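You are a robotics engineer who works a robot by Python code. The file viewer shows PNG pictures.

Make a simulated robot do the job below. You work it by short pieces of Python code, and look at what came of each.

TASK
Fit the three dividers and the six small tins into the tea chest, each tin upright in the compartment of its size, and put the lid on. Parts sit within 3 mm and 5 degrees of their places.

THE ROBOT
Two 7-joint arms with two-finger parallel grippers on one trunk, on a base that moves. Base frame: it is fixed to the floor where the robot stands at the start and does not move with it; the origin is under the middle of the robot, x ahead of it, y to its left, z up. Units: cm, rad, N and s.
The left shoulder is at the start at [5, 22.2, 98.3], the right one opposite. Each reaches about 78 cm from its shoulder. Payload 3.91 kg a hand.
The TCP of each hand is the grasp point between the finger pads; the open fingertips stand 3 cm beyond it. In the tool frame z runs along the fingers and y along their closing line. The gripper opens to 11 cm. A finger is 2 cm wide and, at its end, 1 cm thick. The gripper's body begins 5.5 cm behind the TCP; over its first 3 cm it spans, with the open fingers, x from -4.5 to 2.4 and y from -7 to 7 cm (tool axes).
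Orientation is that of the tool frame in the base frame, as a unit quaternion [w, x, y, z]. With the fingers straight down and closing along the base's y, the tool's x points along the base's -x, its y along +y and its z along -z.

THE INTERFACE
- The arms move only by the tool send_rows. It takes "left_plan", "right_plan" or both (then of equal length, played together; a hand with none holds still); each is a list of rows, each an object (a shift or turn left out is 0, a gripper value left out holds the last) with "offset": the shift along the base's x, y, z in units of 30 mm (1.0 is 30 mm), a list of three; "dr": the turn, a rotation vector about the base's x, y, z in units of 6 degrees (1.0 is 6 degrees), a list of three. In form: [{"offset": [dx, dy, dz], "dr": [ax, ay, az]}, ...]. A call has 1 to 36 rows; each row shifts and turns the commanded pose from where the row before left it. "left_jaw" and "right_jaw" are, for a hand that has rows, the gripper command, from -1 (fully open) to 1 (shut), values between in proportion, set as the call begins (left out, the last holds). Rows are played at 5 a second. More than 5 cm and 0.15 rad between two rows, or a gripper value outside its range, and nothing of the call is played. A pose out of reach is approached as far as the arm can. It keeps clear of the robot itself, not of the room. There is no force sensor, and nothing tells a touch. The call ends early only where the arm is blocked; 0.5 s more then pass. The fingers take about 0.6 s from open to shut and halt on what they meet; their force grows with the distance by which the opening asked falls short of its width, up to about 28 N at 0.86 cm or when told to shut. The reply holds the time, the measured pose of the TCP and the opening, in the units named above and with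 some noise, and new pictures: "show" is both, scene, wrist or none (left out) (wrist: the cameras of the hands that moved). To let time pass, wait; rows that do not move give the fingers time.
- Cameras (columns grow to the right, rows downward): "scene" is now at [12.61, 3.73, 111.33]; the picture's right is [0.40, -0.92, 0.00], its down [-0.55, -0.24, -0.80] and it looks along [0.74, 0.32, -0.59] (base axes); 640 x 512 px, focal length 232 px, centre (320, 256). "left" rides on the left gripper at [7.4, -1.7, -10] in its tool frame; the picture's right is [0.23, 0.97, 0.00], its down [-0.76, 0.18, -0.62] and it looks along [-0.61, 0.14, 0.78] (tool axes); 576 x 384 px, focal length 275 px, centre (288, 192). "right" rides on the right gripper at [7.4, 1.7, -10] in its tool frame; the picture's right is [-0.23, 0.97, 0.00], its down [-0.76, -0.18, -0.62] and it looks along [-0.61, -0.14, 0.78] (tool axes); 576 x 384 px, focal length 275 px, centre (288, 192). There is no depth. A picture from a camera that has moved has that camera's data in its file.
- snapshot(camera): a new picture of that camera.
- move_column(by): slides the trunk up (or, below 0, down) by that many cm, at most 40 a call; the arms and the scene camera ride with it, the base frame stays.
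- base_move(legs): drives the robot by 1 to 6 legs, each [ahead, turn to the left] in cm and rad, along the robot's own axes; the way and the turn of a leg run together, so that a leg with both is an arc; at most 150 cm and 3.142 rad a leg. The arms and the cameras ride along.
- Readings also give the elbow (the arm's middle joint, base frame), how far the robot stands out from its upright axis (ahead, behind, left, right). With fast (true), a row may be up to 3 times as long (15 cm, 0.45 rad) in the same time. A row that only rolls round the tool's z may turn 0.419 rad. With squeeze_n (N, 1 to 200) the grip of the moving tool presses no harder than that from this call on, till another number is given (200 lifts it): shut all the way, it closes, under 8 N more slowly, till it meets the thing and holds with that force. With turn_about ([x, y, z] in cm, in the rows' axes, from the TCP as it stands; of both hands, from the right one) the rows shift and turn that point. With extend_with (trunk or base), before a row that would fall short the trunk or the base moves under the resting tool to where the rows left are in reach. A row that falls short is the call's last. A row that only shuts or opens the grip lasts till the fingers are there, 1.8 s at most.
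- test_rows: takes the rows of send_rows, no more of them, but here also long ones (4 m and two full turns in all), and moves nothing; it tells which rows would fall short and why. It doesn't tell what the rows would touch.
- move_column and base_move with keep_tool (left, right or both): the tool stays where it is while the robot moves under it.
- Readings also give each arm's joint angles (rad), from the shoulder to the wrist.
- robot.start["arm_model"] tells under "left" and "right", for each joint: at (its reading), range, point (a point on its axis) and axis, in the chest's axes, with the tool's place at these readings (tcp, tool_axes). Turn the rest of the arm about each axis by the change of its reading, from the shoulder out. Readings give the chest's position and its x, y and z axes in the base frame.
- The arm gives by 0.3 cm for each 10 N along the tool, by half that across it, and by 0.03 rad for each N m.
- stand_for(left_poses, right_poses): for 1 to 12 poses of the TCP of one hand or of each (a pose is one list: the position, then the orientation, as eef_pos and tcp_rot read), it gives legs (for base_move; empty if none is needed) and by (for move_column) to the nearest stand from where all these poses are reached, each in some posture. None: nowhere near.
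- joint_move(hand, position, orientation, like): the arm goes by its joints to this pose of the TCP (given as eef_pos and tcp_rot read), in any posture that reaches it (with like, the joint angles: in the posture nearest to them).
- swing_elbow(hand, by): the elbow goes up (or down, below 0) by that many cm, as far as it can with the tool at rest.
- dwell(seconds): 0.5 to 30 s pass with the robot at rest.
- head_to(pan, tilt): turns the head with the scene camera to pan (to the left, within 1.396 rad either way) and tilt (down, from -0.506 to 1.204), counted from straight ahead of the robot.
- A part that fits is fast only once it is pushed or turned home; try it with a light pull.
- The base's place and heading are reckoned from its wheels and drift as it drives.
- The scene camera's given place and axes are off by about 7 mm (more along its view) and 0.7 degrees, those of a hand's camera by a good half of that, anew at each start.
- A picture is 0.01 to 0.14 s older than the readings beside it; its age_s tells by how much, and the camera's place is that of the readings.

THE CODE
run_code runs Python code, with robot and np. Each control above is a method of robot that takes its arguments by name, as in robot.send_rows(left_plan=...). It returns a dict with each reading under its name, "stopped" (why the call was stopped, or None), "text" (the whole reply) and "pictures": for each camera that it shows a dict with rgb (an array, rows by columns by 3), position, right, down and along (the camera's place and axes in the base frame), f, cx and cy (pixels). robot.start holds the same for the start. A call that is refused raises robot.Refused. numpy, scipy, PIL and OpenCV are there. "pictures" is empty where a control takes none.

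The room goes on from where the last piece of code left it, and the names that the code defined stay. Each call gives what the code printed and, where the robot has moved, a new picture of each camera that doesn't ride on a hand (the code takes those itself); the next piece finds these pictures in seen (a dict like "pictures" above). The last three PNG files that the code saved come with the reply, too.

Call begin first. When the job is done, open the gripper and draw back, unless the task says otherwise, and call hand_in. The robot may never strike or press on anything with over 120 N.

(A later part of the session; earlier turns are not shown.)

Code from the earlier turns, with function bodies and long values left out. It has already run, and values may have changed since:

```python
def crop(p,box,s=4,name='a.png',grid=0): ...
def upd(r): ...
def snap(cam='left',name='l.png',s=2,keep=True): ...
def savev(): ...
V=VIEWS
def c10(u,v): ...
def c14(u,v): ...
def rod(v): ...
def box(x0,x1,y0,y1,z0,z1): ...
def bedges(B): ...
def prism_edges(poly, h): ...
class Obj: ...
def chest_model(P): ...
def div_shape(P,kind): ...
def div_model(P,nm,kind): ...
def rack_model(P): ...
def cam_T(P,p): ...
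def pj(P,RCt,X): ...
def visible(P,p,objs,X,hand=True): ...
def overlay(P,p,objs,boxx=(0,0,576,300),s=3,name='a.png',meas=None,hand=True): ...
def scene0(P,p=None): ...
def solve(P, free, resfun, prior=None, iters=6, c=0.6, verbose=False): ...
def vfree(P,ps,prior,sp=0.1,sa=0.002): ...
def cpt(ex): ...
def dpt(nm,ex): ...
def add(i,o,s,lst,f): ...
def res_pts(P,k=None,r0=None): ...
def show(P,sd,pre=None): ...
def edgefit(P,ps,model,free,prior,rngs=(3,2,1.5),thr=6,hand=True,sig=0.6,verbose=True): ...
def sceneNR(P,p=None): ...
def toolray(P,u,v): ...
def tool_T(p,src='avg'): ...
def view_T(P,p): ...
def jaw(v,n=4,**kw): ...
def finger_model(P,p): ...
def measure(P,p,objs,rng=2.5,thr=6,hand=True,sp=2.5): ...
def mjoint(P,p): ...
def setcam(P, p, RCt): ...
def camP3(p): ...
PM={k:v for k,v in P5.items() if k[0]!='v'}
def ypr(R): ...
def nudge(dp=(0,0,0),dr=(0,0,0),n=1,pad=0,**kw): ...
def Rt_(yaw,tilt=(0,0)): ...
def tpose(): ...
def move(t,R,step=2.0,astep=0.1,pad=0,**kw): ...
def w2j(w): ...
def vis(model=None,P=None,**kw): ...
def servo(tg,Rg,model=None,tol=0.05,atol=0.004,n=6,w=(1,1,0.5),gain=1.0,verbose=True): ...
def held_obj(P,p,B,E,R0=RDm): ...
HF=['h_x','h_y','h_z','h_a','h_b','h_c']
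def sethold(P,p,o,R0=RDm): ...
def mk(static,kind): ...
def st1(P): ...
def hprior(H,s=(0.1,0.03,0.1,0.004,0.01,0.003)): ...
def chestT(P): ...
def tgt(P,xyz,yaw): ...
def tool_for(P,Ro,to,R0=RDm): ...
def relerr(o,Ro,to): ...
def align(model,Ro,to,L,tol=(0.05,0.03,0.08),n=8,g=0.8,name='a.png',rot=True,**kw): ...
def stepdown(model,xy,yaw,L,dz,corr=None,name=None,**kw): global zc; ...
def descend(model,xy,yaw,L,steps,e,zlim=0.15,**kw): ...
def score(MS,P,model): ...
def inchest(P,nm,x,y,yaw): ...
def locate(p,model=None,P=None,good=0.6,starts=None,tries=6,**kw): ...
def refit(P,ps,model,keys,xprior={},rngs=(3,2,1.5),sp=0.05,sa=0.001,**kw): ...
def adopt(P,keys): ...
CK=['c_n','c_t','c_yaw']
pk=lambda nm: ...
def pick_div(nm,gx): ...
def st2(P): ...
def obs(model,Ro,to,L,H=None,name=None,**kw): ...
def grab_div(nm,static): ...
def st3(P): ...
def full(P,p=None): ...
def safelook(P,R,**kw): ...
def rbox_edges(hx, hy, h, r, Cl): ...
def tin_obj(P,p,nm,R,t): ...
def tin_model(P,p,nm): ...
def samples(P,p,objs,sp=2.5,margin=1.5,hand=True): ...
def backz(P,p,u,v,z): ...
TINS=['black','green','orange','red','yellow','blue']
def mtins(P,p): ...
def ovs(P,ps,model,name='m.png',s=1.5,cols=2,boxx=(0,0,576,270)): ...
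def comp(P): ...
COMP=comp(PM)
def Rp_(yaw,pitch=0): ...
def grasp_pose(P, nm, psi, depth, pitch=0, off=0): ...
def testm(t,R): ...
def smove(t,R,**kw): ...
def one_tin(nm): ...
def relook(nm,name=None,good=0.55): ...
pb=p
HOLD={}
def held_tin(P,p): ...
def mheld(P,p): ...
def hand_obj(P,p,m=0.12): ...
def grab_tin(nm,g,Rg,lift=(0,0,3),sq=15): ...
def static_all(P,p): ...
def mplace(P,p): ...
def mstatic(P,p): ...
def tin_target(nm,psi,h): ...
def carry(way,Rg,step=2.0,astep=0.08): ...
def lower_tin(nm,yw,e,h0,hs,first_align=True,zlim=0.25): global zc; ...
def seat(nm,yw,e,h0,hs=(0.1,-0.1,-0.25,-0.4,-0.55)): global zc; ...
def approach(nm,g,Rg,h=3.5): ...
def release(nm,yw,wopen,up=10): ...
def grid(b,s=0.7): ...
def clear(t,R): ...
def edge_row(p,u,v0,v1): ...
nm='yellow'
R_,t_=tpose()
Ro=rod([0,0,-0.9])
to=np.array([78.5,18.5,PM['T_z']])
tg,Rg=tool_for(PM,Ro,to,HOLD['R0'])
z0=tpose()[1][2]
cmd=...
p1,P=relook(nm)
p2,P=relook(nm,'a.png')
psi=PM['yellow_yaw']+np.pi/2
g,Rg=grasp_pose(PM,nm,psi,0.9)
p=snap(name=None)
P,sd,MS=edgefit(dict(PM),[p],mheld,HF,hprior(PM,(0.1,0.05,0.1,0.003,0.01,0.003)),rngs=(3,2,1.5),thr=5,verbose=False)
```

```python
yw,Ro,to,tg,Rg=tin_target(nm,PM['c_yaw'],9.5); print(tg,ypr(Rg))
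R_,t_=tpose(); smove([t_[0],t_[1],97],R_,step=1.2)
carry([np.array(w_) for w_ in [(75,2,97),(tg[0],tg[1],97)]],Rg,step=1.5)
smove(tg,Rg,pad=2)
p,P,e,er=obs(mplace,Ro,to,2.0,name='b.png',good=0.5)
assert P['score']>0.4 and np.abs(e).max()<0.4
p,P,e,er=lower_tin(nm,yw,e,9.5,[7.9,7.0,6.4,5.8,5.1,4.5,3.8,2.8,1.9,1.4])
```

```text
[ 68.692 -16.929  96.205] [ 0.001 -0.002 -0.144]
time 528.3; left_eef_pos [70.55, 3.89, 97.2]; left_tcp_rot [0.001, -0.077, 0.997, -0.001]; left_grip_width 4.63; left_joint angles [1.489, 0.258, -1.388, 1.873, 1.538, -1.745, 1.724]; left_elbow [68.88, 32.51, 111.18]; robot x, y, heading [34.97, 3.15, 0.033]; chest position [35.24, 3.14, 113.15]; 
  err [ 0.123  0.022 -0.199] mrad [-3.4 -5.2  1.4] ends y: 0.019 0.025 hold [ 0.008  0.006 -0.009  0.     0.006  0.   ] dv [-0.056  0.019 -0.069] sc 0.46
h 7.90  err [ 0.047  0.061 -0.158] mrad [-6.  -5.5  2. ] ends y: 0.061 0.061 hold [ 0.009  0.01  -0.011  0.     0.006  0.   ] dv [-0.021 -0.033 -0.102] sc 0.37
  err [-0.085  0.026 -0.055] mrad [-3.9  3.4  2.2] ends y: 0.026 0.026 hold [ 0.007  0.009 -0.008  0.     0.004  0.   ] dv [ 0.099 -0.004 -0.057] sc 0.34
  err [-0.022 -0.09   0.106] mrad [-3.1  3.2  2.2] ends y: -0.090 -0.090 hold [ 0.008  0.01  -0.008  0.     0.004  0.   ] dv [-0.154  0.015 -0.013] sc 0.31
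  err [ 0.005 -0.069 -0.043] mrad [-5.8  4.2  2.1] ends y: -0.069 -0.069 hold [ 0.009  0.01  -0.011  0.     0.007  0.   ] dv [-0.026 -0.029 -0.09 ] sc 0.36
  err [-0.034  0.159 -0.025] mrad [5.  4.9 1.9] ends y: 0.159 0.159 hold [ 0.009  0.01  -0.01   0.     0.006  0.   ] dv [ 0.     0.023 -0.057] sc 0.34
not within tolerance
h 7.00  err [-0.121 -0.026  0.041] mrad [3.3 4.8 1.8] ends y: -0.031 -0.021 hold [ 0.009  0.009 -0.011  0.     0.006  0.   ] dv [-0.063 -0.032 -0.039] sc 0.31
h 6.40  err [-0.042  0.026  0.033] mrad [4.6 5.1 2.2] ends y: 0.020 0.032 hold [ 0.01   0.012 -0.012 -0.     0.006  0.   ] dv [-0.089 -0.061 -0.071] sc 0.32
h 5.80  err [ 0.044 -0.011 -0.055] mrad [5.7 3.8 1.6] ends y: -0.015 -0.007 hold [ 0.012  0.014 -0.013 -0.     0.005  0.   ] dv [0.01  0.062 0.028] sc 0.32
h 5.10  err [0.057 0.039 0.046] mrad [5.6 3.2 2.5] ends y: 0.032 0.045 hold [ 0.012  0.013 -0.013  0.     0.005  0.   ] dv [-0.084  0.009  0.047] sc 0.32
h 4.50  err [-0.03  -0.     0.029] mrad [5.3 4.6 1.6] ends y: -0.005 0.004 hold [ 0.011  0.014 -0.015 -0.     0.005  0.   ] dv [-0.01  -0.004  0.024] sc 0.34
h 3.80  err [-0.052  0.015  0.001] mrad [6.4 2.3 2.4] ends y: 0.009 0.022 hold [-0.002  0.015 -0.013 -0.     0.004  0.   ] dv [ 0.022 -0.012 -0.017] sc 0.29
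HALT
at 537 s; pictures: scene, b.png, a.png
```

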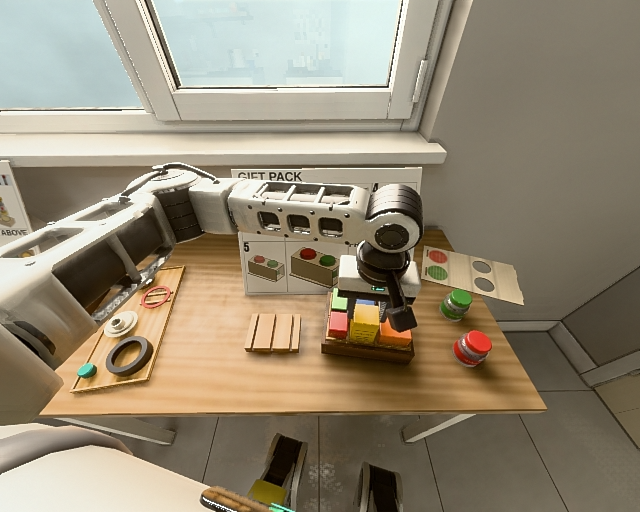

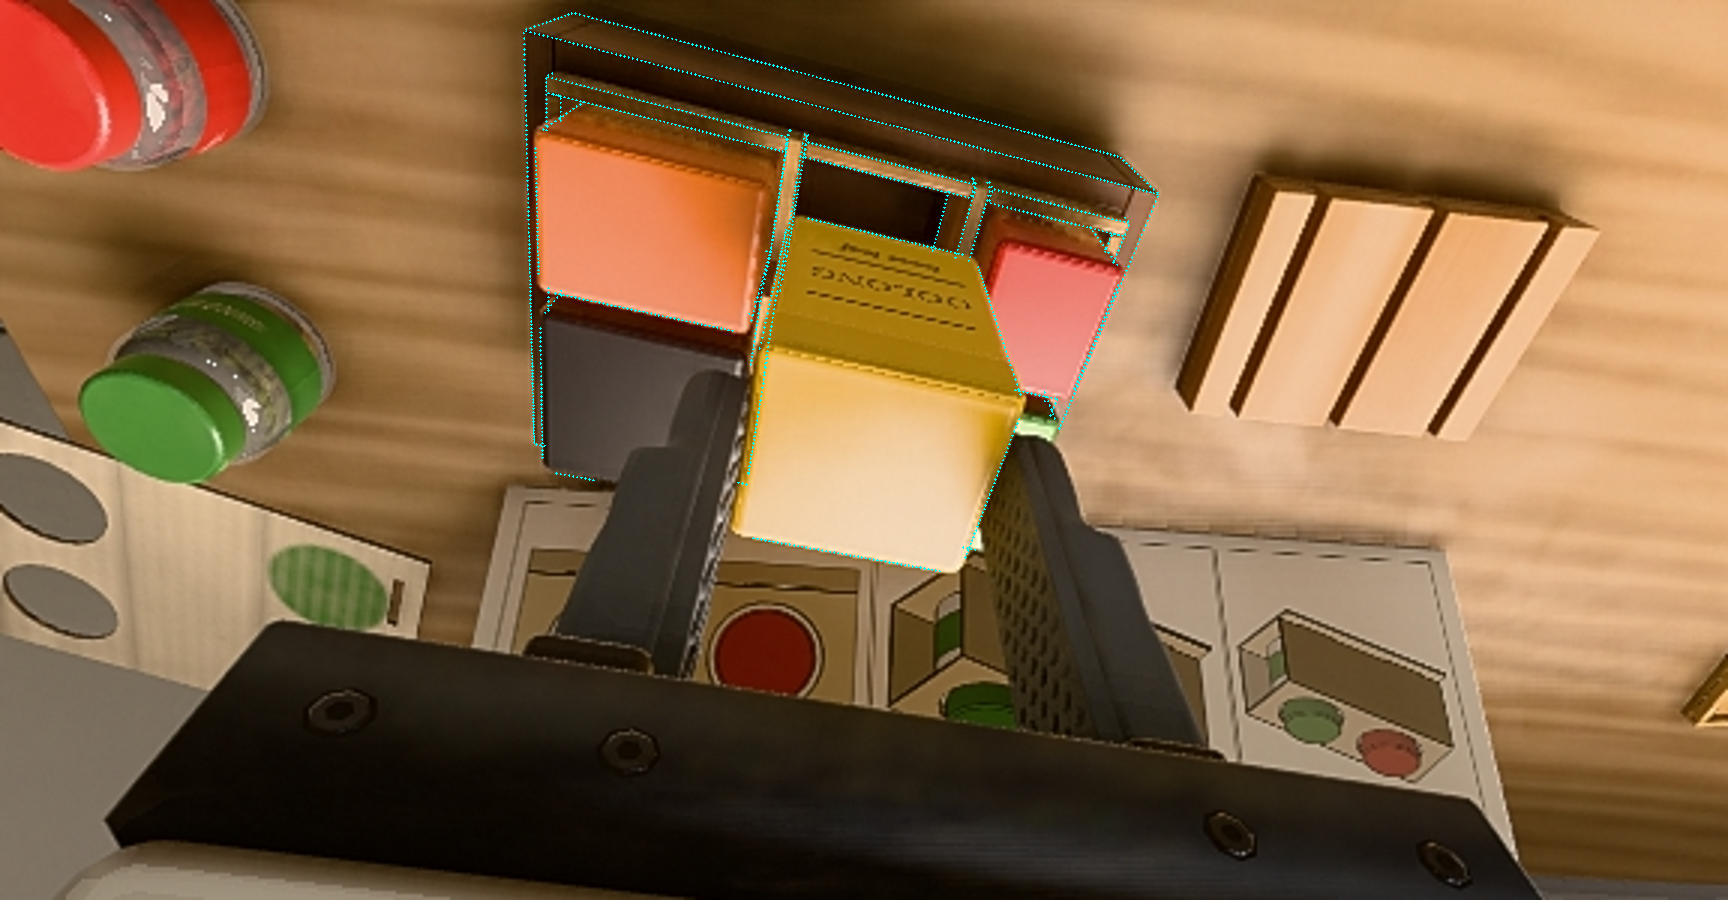

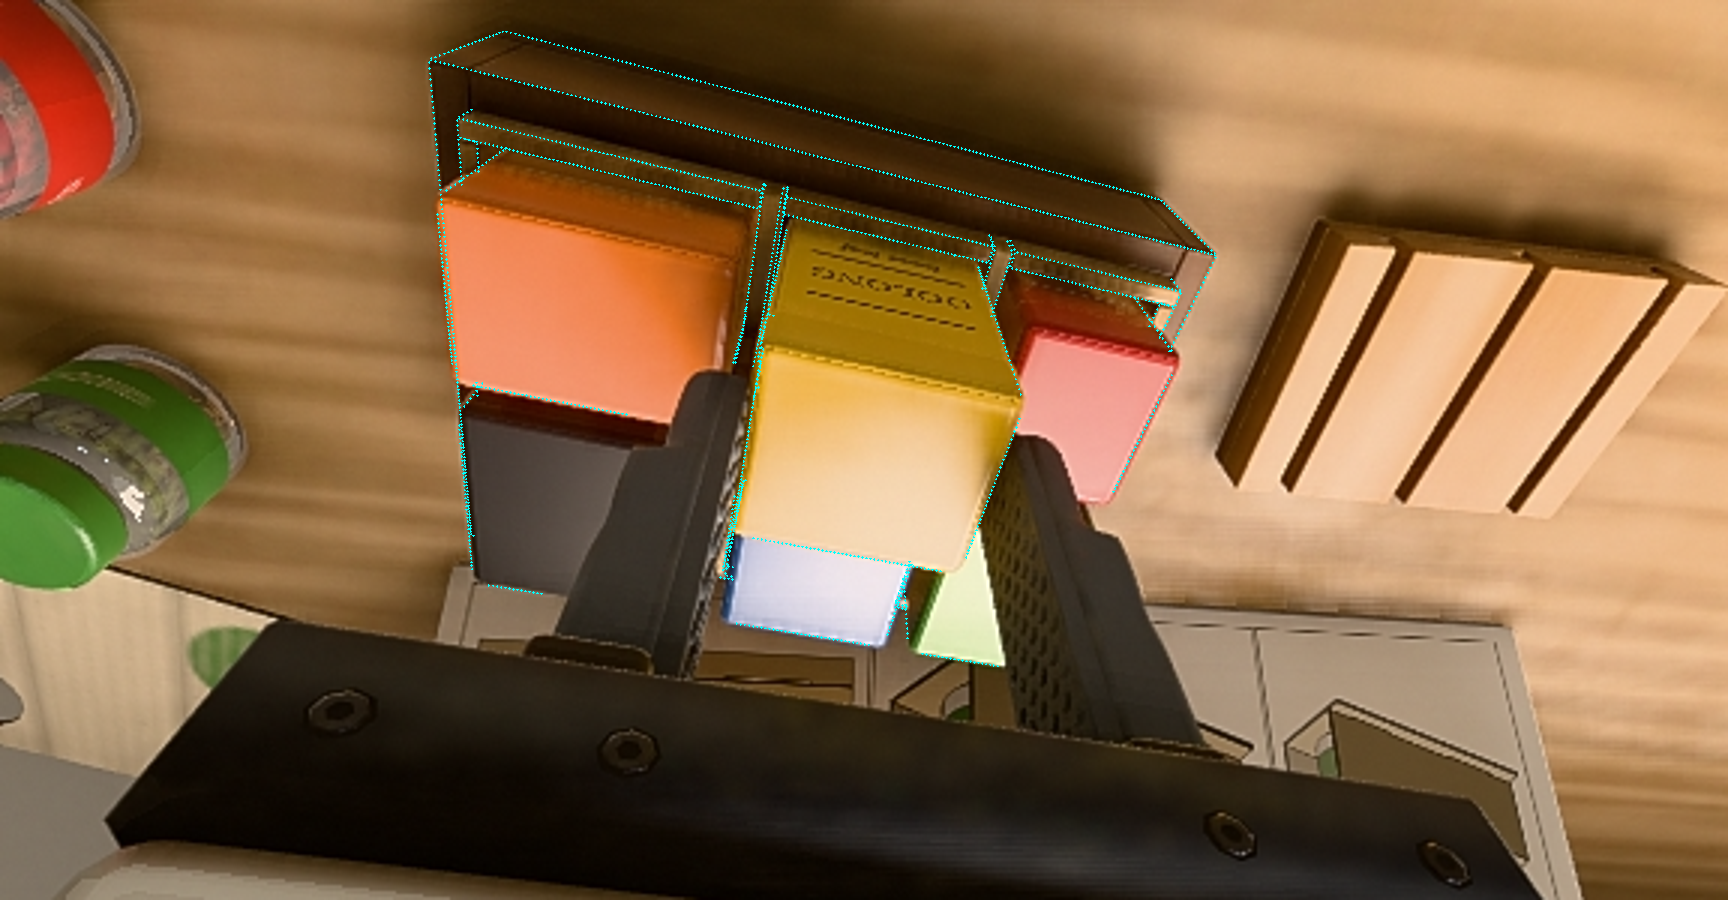

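```python
h=3.8
for h2 in [2.8,1.9,1.35,0.98]:
    Ro,to=tgt(PM,(*COMP[nm][:2],PM['c_z0']+h2),yw)
    nudge(np.array([0,0,h2-h])-Ro@(np.array([0.5,0.5,0.5])*e),n=2,pad=1); h=h2; print('h',h,end='')
    p,P,e,er=obs(mplace,Ro,to,2.3,good=0.28)
    if e[2]>0.25 or np.abs(er).max()>0.025: print('HALT');break
overlay(P,p,mplace(P,p),name='a.png')
```

```text
h 2.8  err [-0.122  0.028  0.097] mrad [6.1 4.3 2.9] ends y: 0.021 0.034 hold [ 0.001  0.008 -0.014  0.     0.004  0.   ] dv [-0.036  0.072 -0.006] sc 0.33
h 1.9  err [ 0.059 -0.034 -0.038] mrad [6.5 5.  2.2] ends y: -0.039 -0.029 hold [-0.009  0.012 -0.009  0.     0.003  0.   ] dv [-0.018  0.021 -0.005] sc 0.28
h 1.35  err [ 0.029  0.044 -0.021] mrad [5.6 5.  2.8] ends y: 0.038 0.051 hold [-0.062  0.008 -0.014  0.     0.005  0.   ] dv [ 0.02  -0.013 -0.009] sc 0.28
h 0.98  err [-0.013  0.002 -0.025] mrad [7.2 4.6 2.5] ends y: -0.004 0.007 hold [-0.014  0.011 -0.008  0.     0.002  0.   ] dv [ 0.045  0.066 -0.056] sc 0.32
at 540 s; pictures: scene, a.png
```

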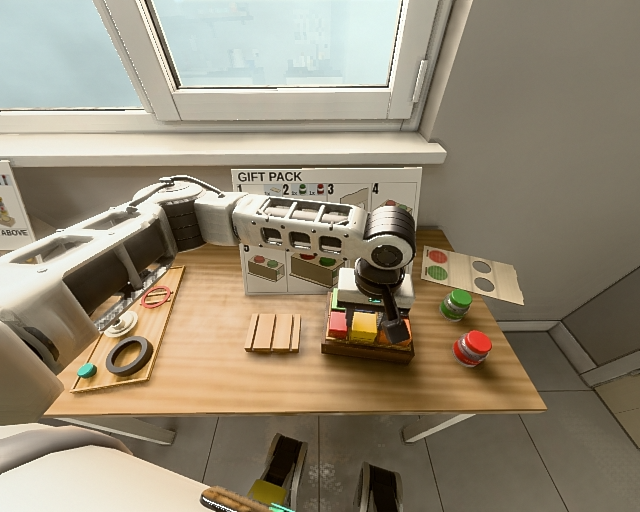

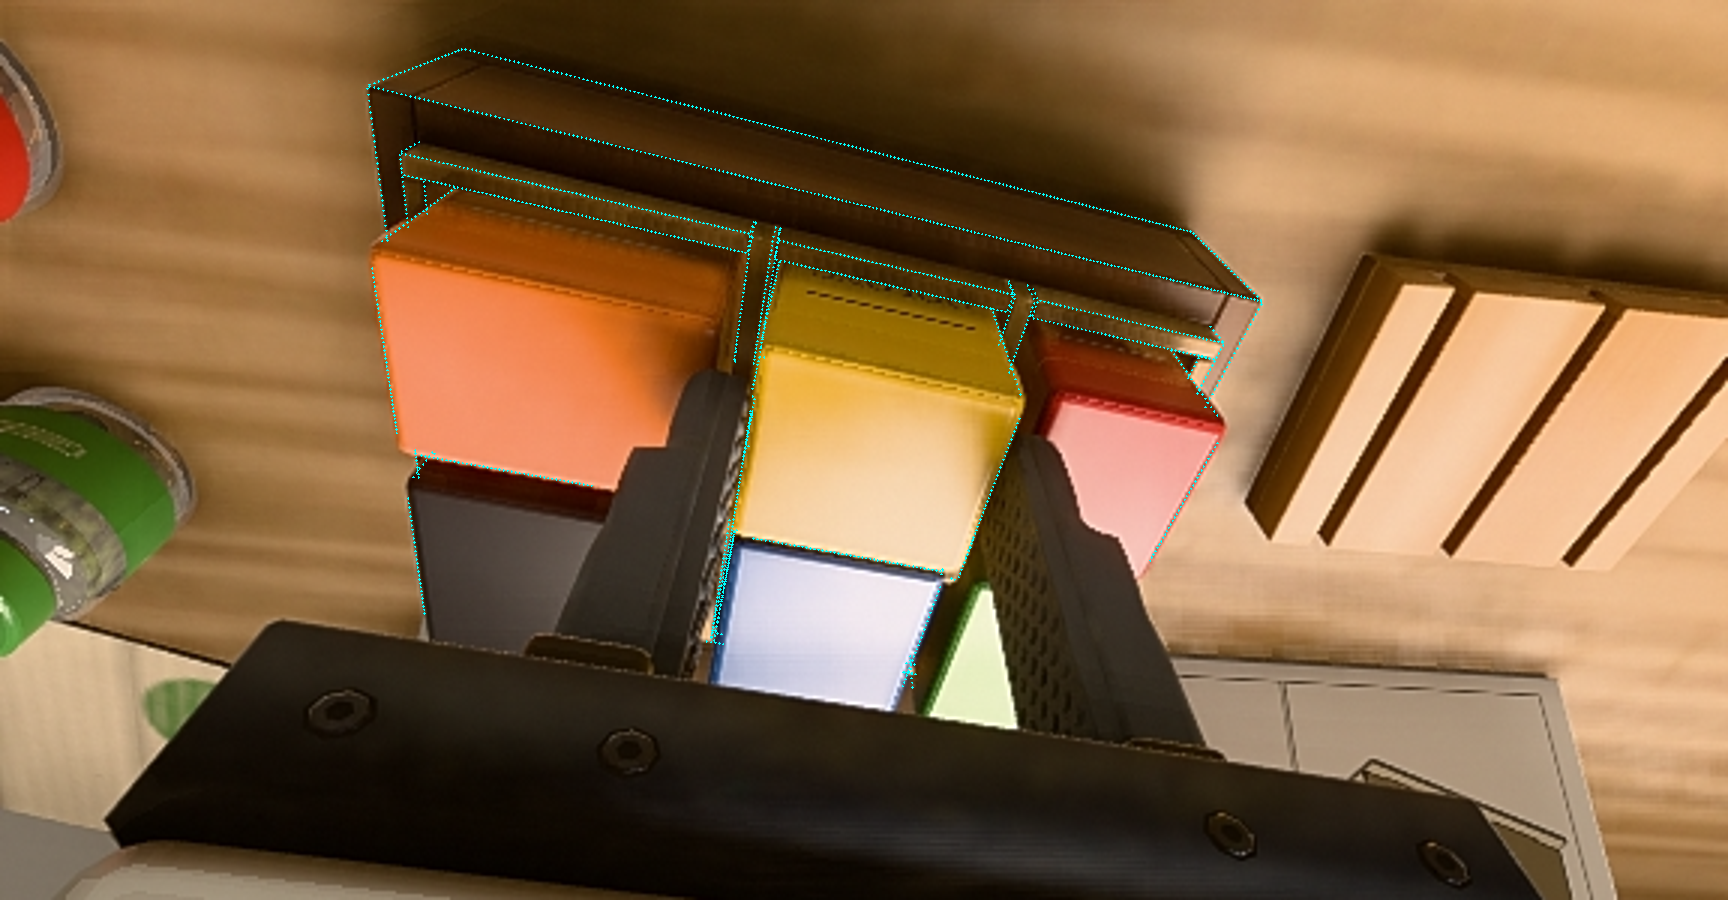

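```python
release(nm,yw,5.15); jaw(-1)
psA=[]
for tt,yaw,pitch in [((71.5,-16,94),-1.715,0),((73.5,-18,93),-0.5,-0.25),((69.5,-17,94),0.1,0),((70,-20,94),0.9,0),((68,-18,93),-0.9,0.15)]:
    smove(tt,Rp_(yaw,pitch),pad=2); p=snap(name=None); psA.append(p)
TK=[n_+'_'+k for n_ in TINS for k in('n','t','z','yaw')]
P=refit(PM,psA,mstatic,CK+TK)
for n_ in TINS:
    x,y,yw_=COMP[n_]; Ro,to=tgt(P,(x,y,P['c_z0']),0); o=tin_model(P,psA[0],n_); e_,er_=relerr(o,Ro,to); print(n_,e_,'yaw err deg %.2f'%np.degrees((er_[2]-yw_+np.pi/2)%np.pi-np.pi/2))
ovs(P,psA[:4],mstatic,s=2,boxx=(70,0,500,270)); savev()
```

```text
open 5.14
placed (array([-0.019,  0.03 , -0.03 ]), array([ 0.   ,  0.   , -0.001])) sc 0.36
rng 3 n 2900 of 4586 med|r| 0.305 inl 0.73
rng 2 n 2585 of 4575 med|r| 0.236 inl 0.81
rng 1.5 n 2502 of 4572 med|r| 0.221 inl 0.85
c_n=71.484(0.008), c_t=-18.433(0.005), c_yaw=-0.144(0.001), black_n=73.089(0.017), black_t=-23.518(0.010), black_z=77.021(0.017), black_yaw=4.573(0.005), green_n=74.621(0.017), green_t=-13.030(0.008), green_z=77.067(0.018), green_yaw=3.006(0.005), orange_n=68.009(0.012), orange_t=-22.746(0.010), orange_z=77.087(0.017), orange_yaw=1.428(0.004), red_n=69.455(0.012), red_t=-12.201(0.016), red_z=77.118(0.023), red_yaw=-0.138(0.008), yellow_n=68.710(0.015), yellow_t=-16.902(0.007), yellow_z=77.168(0.019), yellow_yaw=4.565(0.006), blue_n=73.923(0.014), blue_t=-17.663(0.008), blue_z=77.114(0.016), blue_yaw=-0.154(0.005)
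scores [np.float64(0.34), np.float64(0.3), np.float64(0.37), np.float64(0.34), np.float64(0.29)]
black [-0.034 -0.049 -0.06 ] yaw err deg 0.23
green [-0.021 -0.055 -0.013] yaw err deg 0.50
orange [ 0.135 -0.013  0.006] yaw err deg 0.05
red [0.055 0.025 0.038] yaw err deg 0.33
yellow [-0.009  0.02   0.087] yaw err deg -0.21
blue [-0.047  0.013  0.033] yaw err deg -0.59
at 562 s; pictures: scene, b.png, m.png
```

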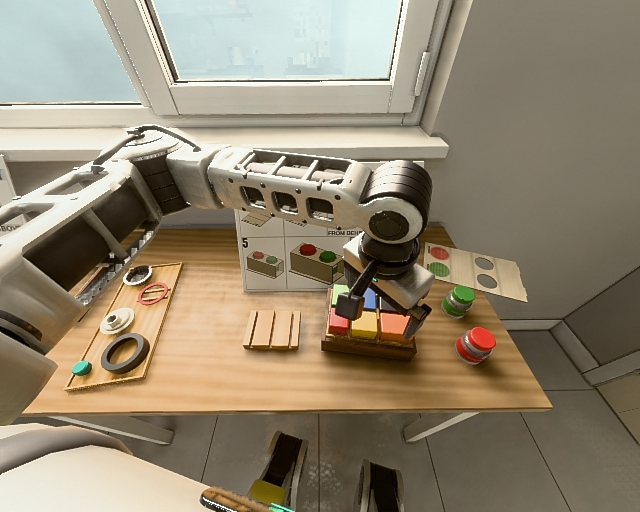

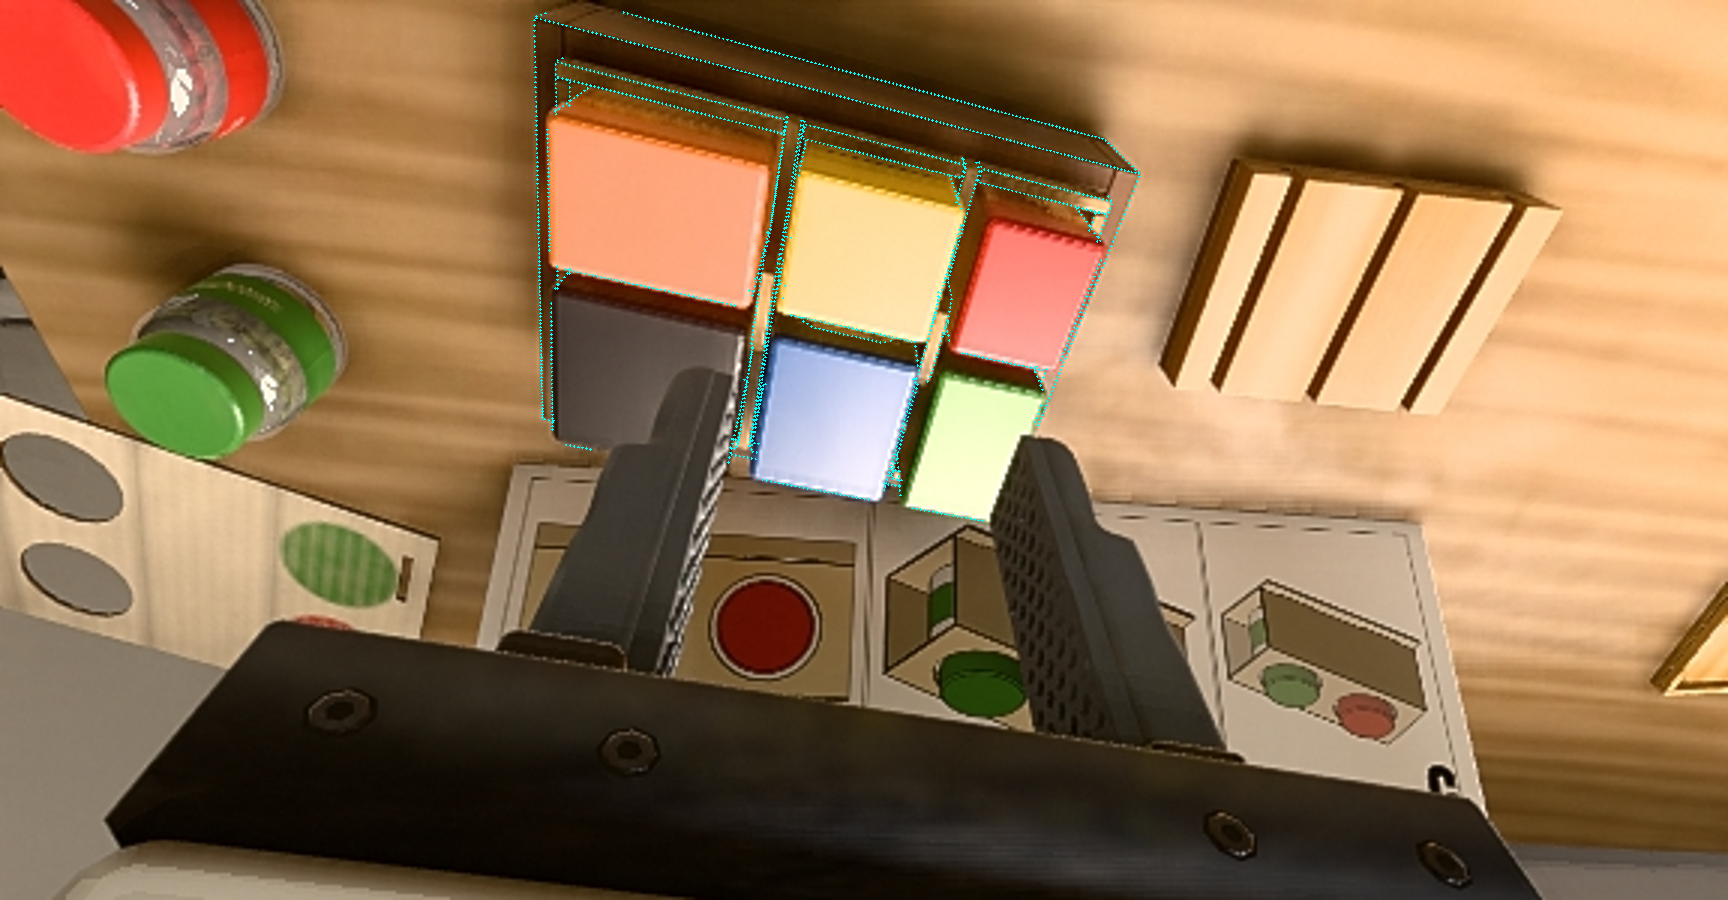

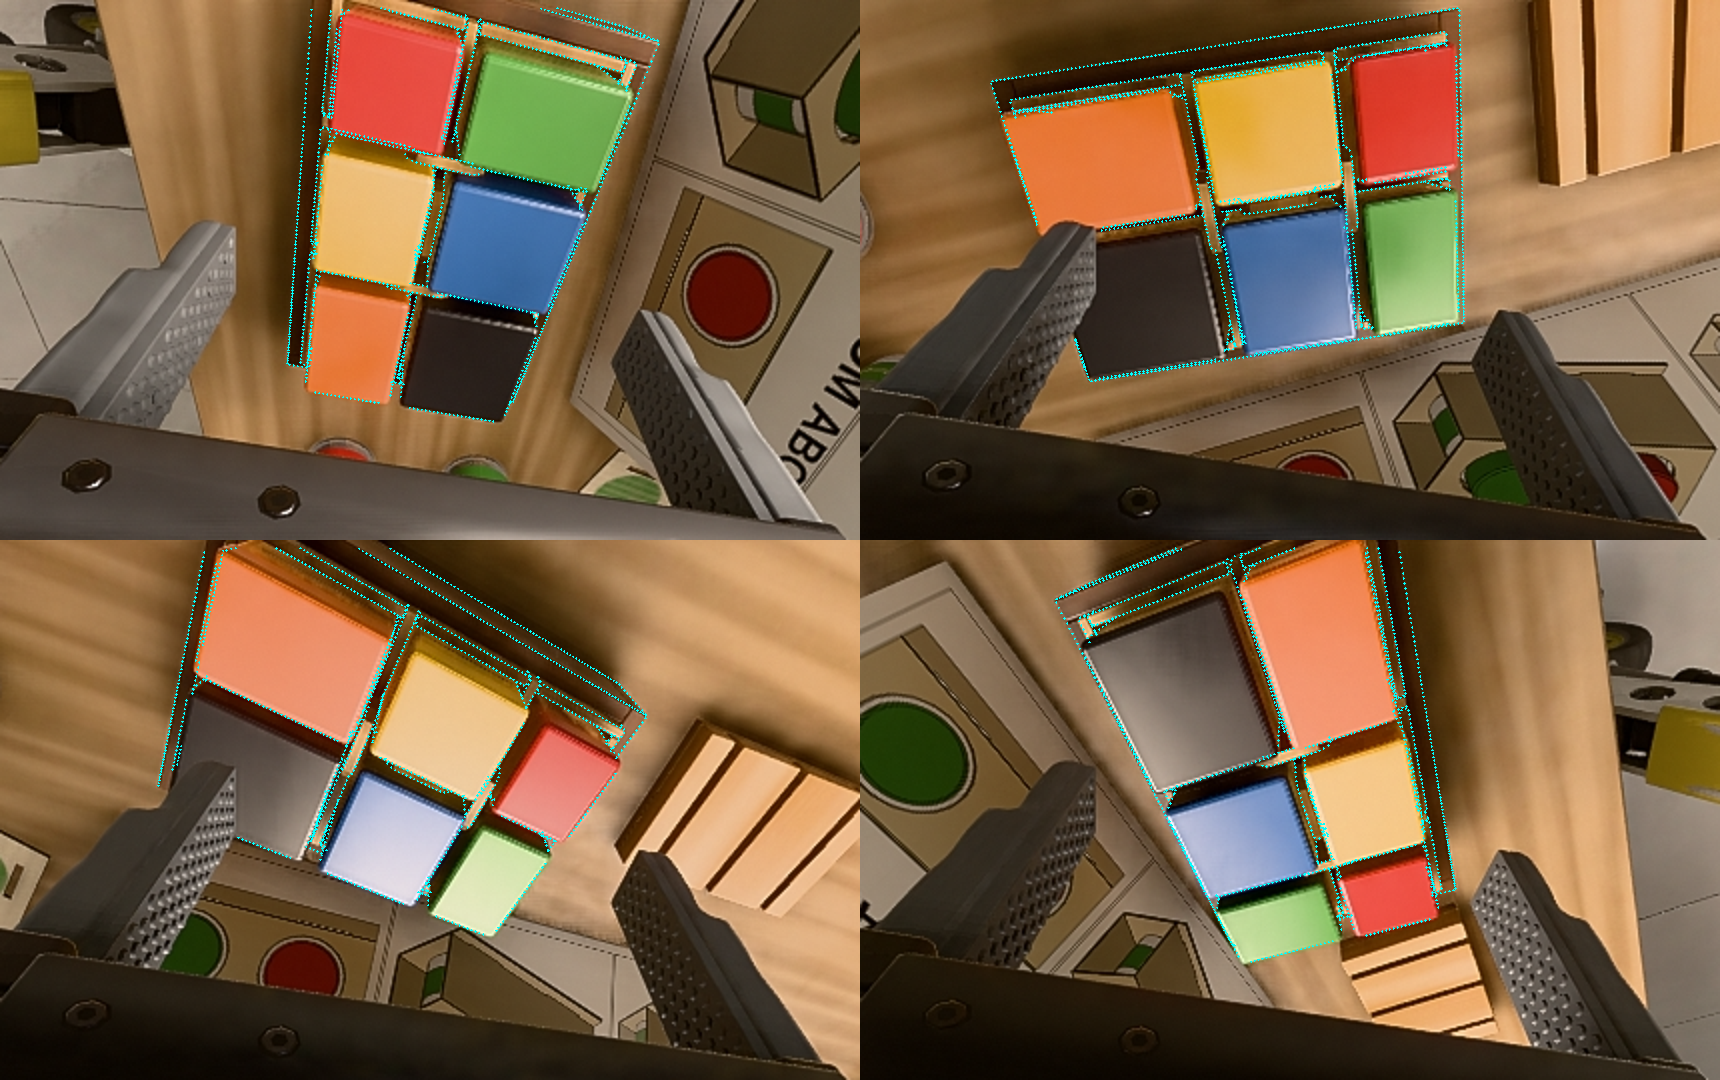

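```python
def T3m(*obs):
    A=np.zeros((3,3));b=np.zeros(3)
    for i,u,v in obs:
        R,c=cam_T(PM,V[i]);d=R@np.array([(u-288)/274.7,(v-192)/274.7,1]);d/=np.linalg.norm(d);M=np.eye(3)-np.outer(d,d);A+=M;b+=M@c
    X=np.linalg.solve(A,b);print(X,[np.round(pj(PM,cam_T(PM,V[i]),X)-[u,v],1).tolist() for i,u,v in obs]);return X
m136=lambda u,v:(136,u/1.5,(v-405)/1.5); m134=lambda u,v:(134,u/1.5,v/1.5); m140=lambda u,v:(140,u/1.5,(v-1215)/1.5); m138=lambda u,v:(138,u/1.5,(v-810)/1.5); m139=lambda u,v:(139,(u-864)/1.5,(v-810)/1.5);m137=lambda u,v:(137,(u-864)/1.5,(v-405)/1.5)
c1=T3m(m136(360,648),m134(512,166),m137(1300,682),m140(590,1568))
c2=T3m(m136(473,730),m134(556,259),m140(738,1489))
c3=T3m(m136(680,613),m138(546,1060),m140(618,1303),m139(1238,1091))
c4=T3m(m138(361,1030),m140(447,1440),m139(1203,906))
kn=T3m(m136(517,654),m134(673,211),m137(1397,587))
print(np.linalg.norm(c1-c2),np.linalg.norm(c2-c3),np.linalg.norm(c3-c4),np.linalg.norm(c4-c1),(c1+c2+c3+c4)/4,np.arctan2(*(c1-c4+c2-c3)[1::-1]))
crop(V[134],(330,0,576,190),7,'a.png'); crop(pb,(0,20,260,230),6,'b.png')
```

```text
[91.842 46.466 80.187] [[0.4, 0.8], [0.4, -1.2], [0.1, 0.9], [-0.3, -0.3]]
[91.625 58.804 80.267] [[-1.2, 1.0], [0.4, 0.6], [-1.5, -1.5]]
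[73.889 58.825 80.23 ] [[0.1, 1.3], [-0.5, 0.6], [-2.2, -2.2], [-1.0, -0.1]]
[73.872 46.309 80.491] [[1.5, -1.6], [0.1, 1.8], [-0.5, -0.1]]
[82.904 52.704 82.212] [[0.0, -1.4], [-0.2, 0.8], [0.4, 0.6]]
12.340360354359031 17.736245911693526 12.517866614133133 17.97355125222573 [82.807 52.601 80.294] 0.0038239960397850126
at 562 s; pictures: a.png, b.png
```

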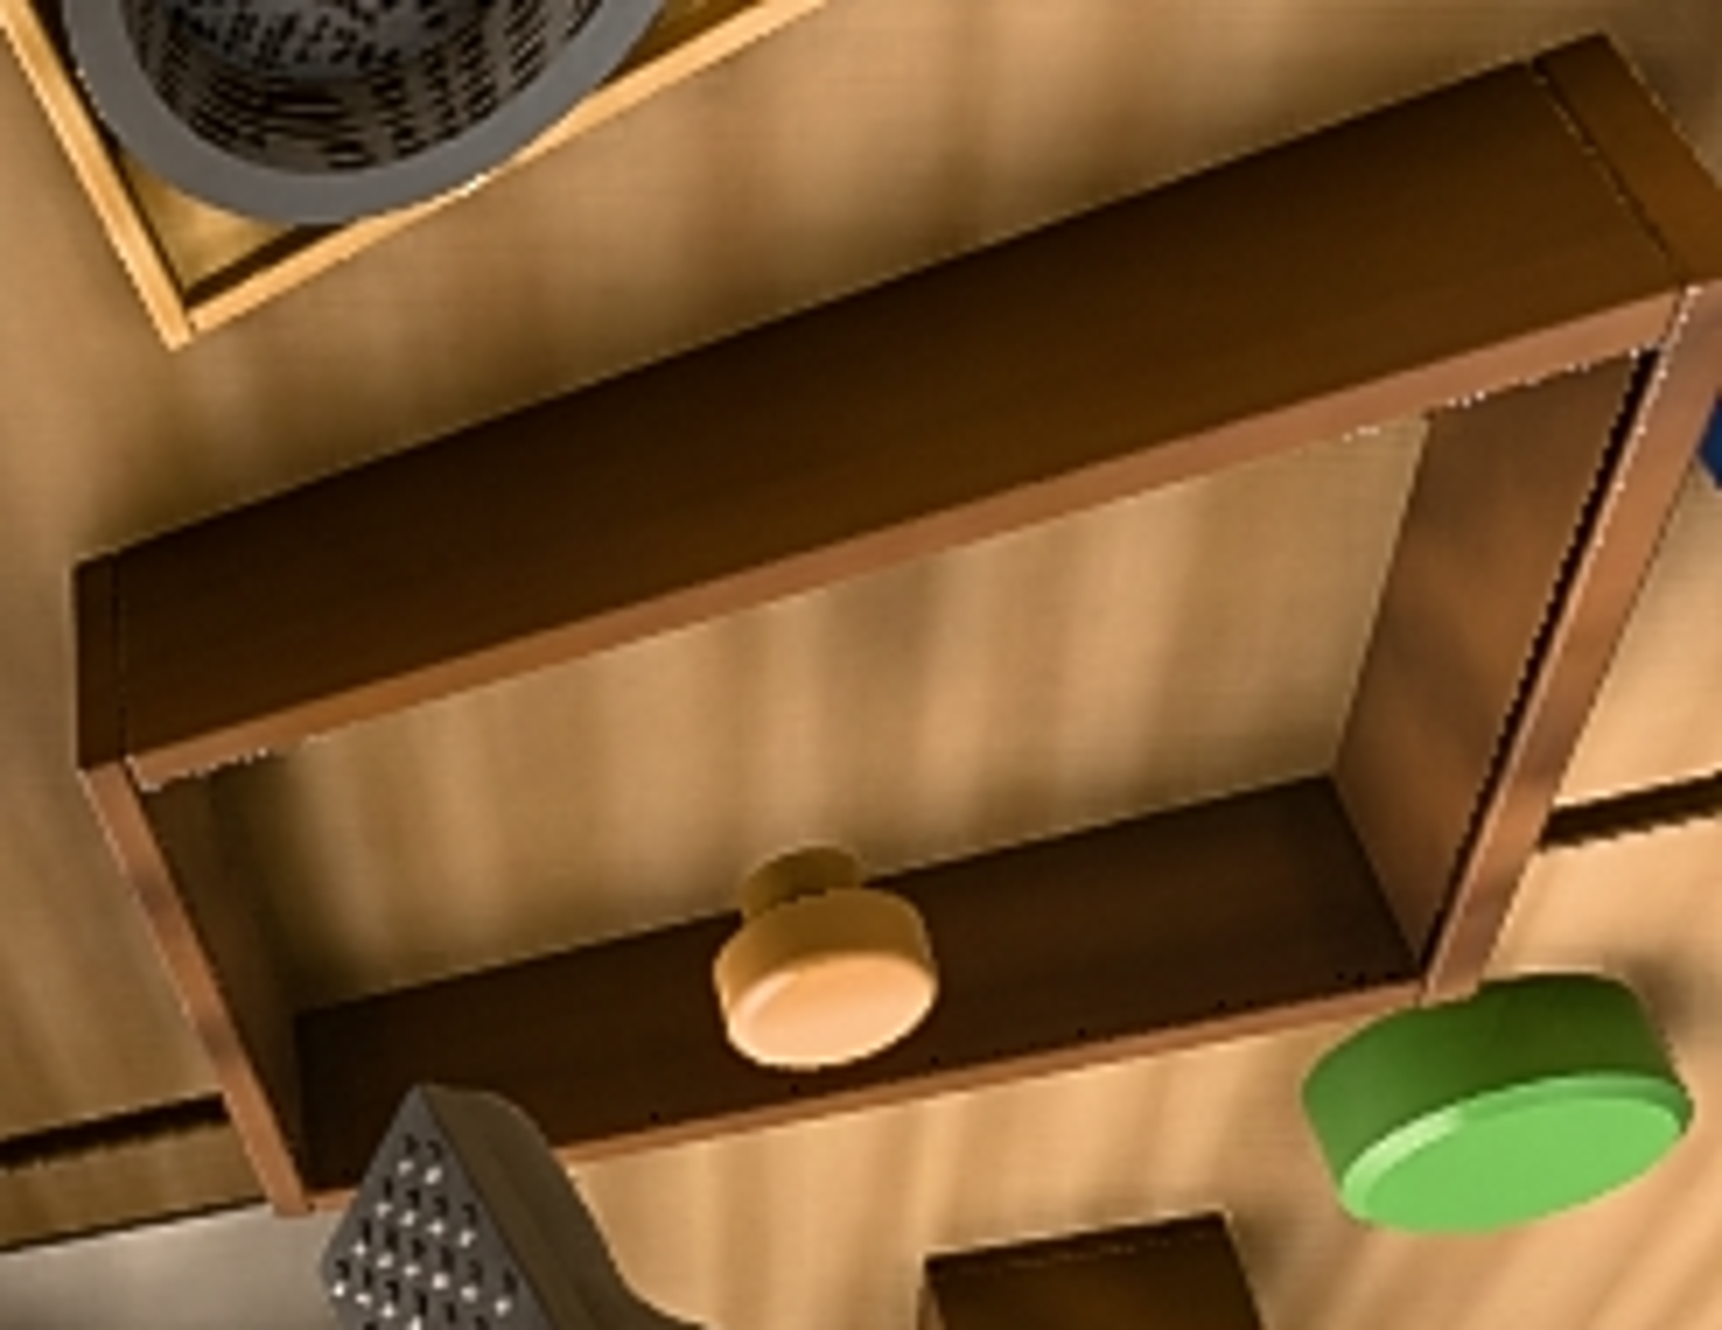

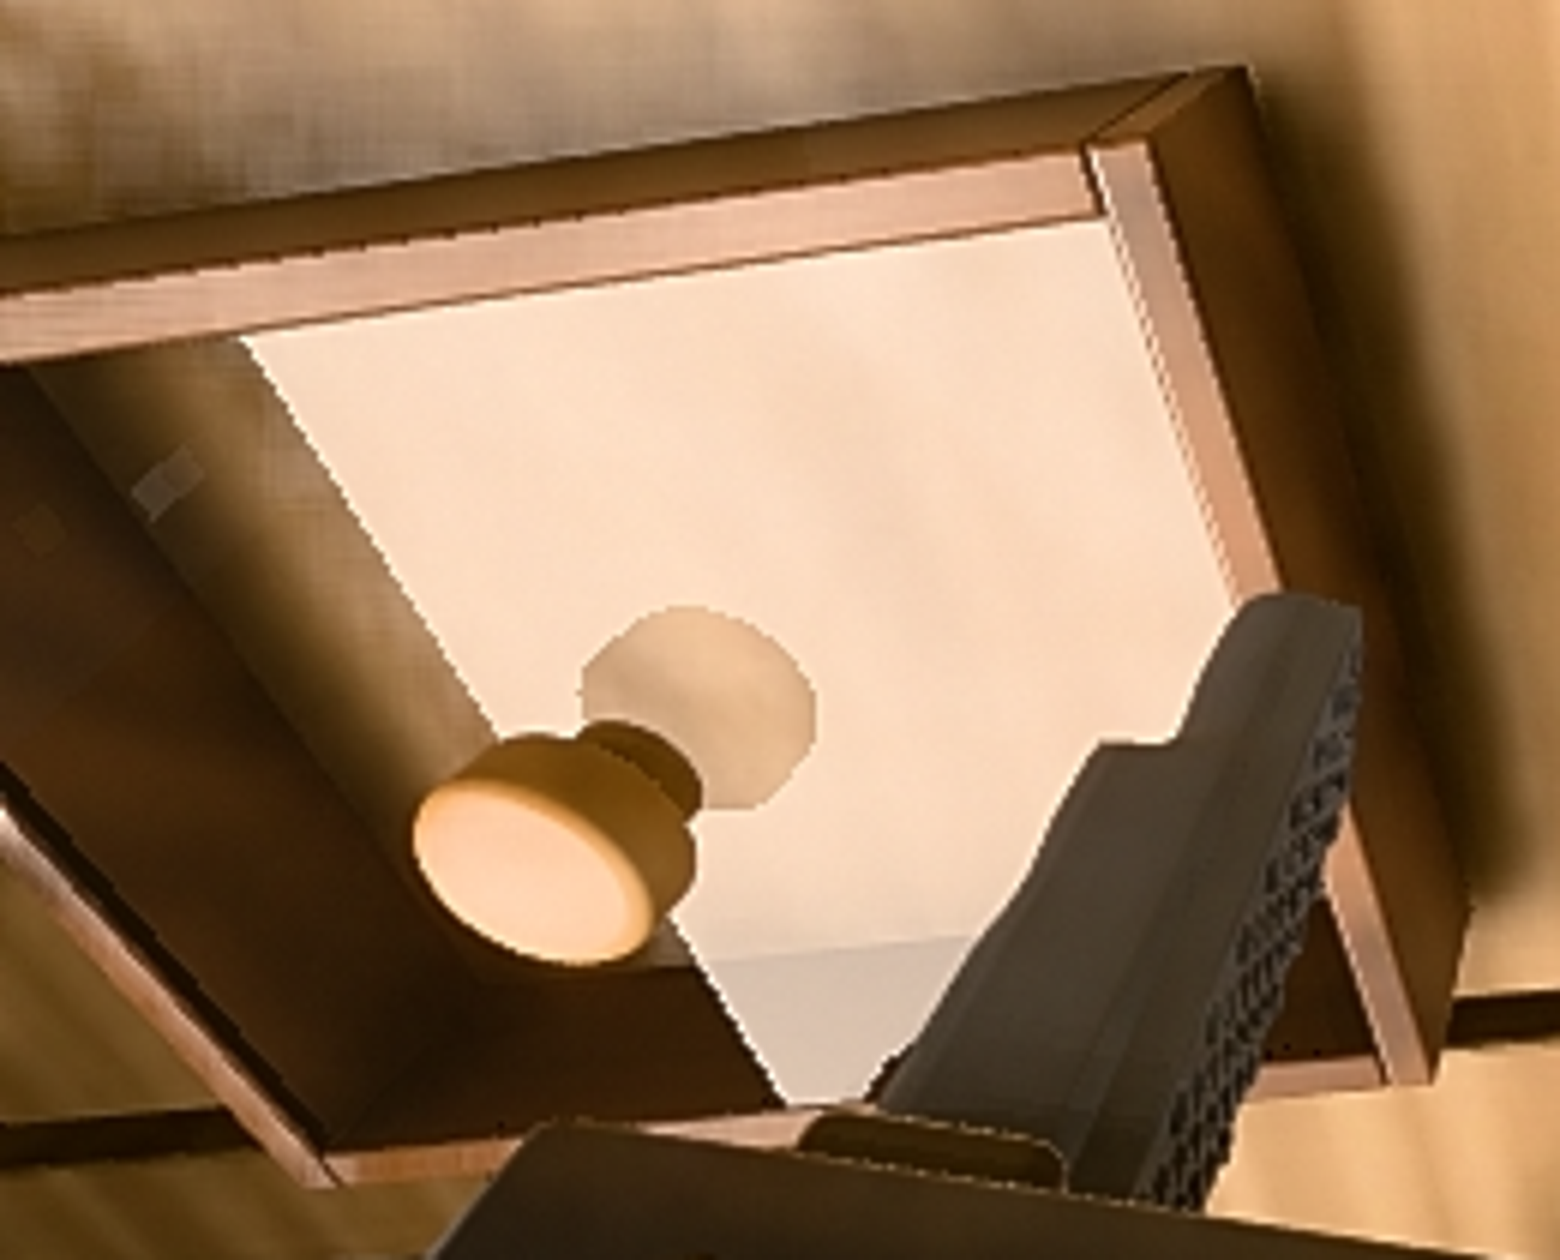

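```python
def lid_obj(P,p,R,t):
    hx,hy,h,w=P['l_hx'],P['l_hy'],P['l_h'],P['l_w']; kx,ky,kr,kz=P['l_kx'],P['l_ky'],P['l_kr'],P['l_kz']
    B=[box(s*hx,s*(hx-w),-hy,hy,0,h) for s in(-1,1)]+[box(-hx,hx,s*hy,s*(hy-w),0,h) for s in(-1,1)]
    E=list(bedges([box(-hx,hx,-hy,hy,0,h),box(-hx+w,hx-w,-hy+w,hy-w,0,h)])); M=[True]*24
    B+=[box(kx-kr*a,kx+kr*a,ky-kr*b,ky+kr*b,kz-1.0,kz-0.1) for a,b in[(.7,.7),(.92,.38),(.38,.92)]]+[box(kx-.6,kx+.6,ky-.6,ky+.6,h,kz-1)]
    # knob outline: sides and the far, rounded top rim
    C=R.T@(cam_T(P,p)[1]-t); v=C[:2]-[kx,ky]; D=np.hypot(*v); a0=np.arctan2(v[1],v[0]); da=np.arccos(min(kr/D,1)); rr=0.2
    for s in(-1,1):
        a=a0+s*da; E.append([[kx+kr*np.cos(a),ky+kr*np.sin(a),kz-0.9],[kx+kr*np.cos(a),ky+kr*np.sin(a),kz-rr]]); M.append(True)
    pts=[]
    for a in np.linspace(a0+da+0.15,a0+2*np.pi-da-0.15,9):
        u=np.array([np.cos(a),np.sin(a),0]); Q=np.array([kx,ky,kz-rr])+(kr-rr)*u; d=C-Q; n=np.array([d[2],-(d@u)]); n/=np.linalg.norm(n); pts.append(Q+rr*(n[0]*u+n[1]*np.array([0,0,1.])))
    for a,b in zip(pts[:-1],pts[1:]): E.append([a,b]); M.append(True)
    o=Obj(R,t,B,np.array(E,float)); o.mask=np.array(M); return o
def lid_model(P,p): return lid_obj(P,p,rod([P.get('l_rx',0),P.get('l_ry',0),0])@rod([0,0,P['l_yaw']]),np.array([P['l_n'],P['l_t'],P['l_z']]))
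PM.update(l_hx=8.9,l_hy=6.25,l_h=4.1,l_w=0.7,l_kx=0.,l_ky=0.,l_kr=1.2,l_kz=6.1,l_n=82.8,l_t=52.6,l_z=76.2,l_yaw=0.0)
def mlid(P,p): return [lid_model(P,p)]
mlid.perview=True
psL=[V[i] for i in(131,134,136,137,138,139,140)]+[pb,V[pb['id']+1]]
LK='l_hx l_hy l_h l_w l_kx l_ky l_kr l_kz l_n l_t l_z l_yaw'.split()
P=refit(PM,psL,mlid,LK,rngs=(4,3,2,1.5),thr=6); PL=P
ovs(P,[psL[i] for i in(1,2,3,5,6,7)],mlid)
def rack2(P):
    hx,hy,h,s,g=P['r_hx'],P['r_hy'],P['r_h'],P['r_s'],P['r_g']
    B=[box(-hx,hx,-hy,-s-g,0,h),box(-hx,hx,-s+g,-g,0,h),box(-hx,hx,g,s-g,0,h),box(-hx,hx,s+g,hy,0,h)]
    E=bedges(B); E=E[(np.abs(E[:,:,2]-h)<1e-6).all(1)]
    return Obj(rod([0,0,P['r_yaw']]),[P['r_n'],P['r_t'],P['r_z']],B,E)
PM.update(r_g=0.3,r_s=4.0,r_hy=5.7,r_hx=4.0,r_h=1.9,r_z=76.2,r_n=70.9,r_t=1.5,r_yaw=-0.03)
def mr(P,p): return full(P)+[rack2(P)]
psR=[V[i] for i in range(95,127) if V[i]['grip']>1 ][-3:]; print([p['id'] for p in psR])
overlay(PM,psR[-1],mr(PM,None),name='a.png')
```

```text
rng 4 n 4155 of 4720 med|r| 0.217 inl 0.82
rng 3 n 4128 of 4725 med|r| 0.181 inl 0.89
rng 2 n 4091 of 4722 med|r| 0.172 inl 0.91
rng 1.5 n 4090 of 4721 med|r| 0.167 inl 0.91
l_hx=8.920(0.013), l_hy=6.263(0.009), l_h=4.340(0.009), l_w=0.643(0.003), l_kx=-0.020(0.019), l_ky=-0.013(0.019), l_kr=1.299(0.015), l_kz=6.753(0.034), l_n=82.925(0.025), l_t=52.690(0.024), l_z=76.003(0.041), l_yaw=0.006(0.000)
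scores [np.float64(0.64), np.float64(0.78), np.float64(0.71), np.float64(0.47), np.float64(0.55), np.float64(0.64), np.float64(0.59), np.float64(0.51), np.float64(0.58)]
[124, 125, 126]
at 562 s; pictures: m.png, a.png
```

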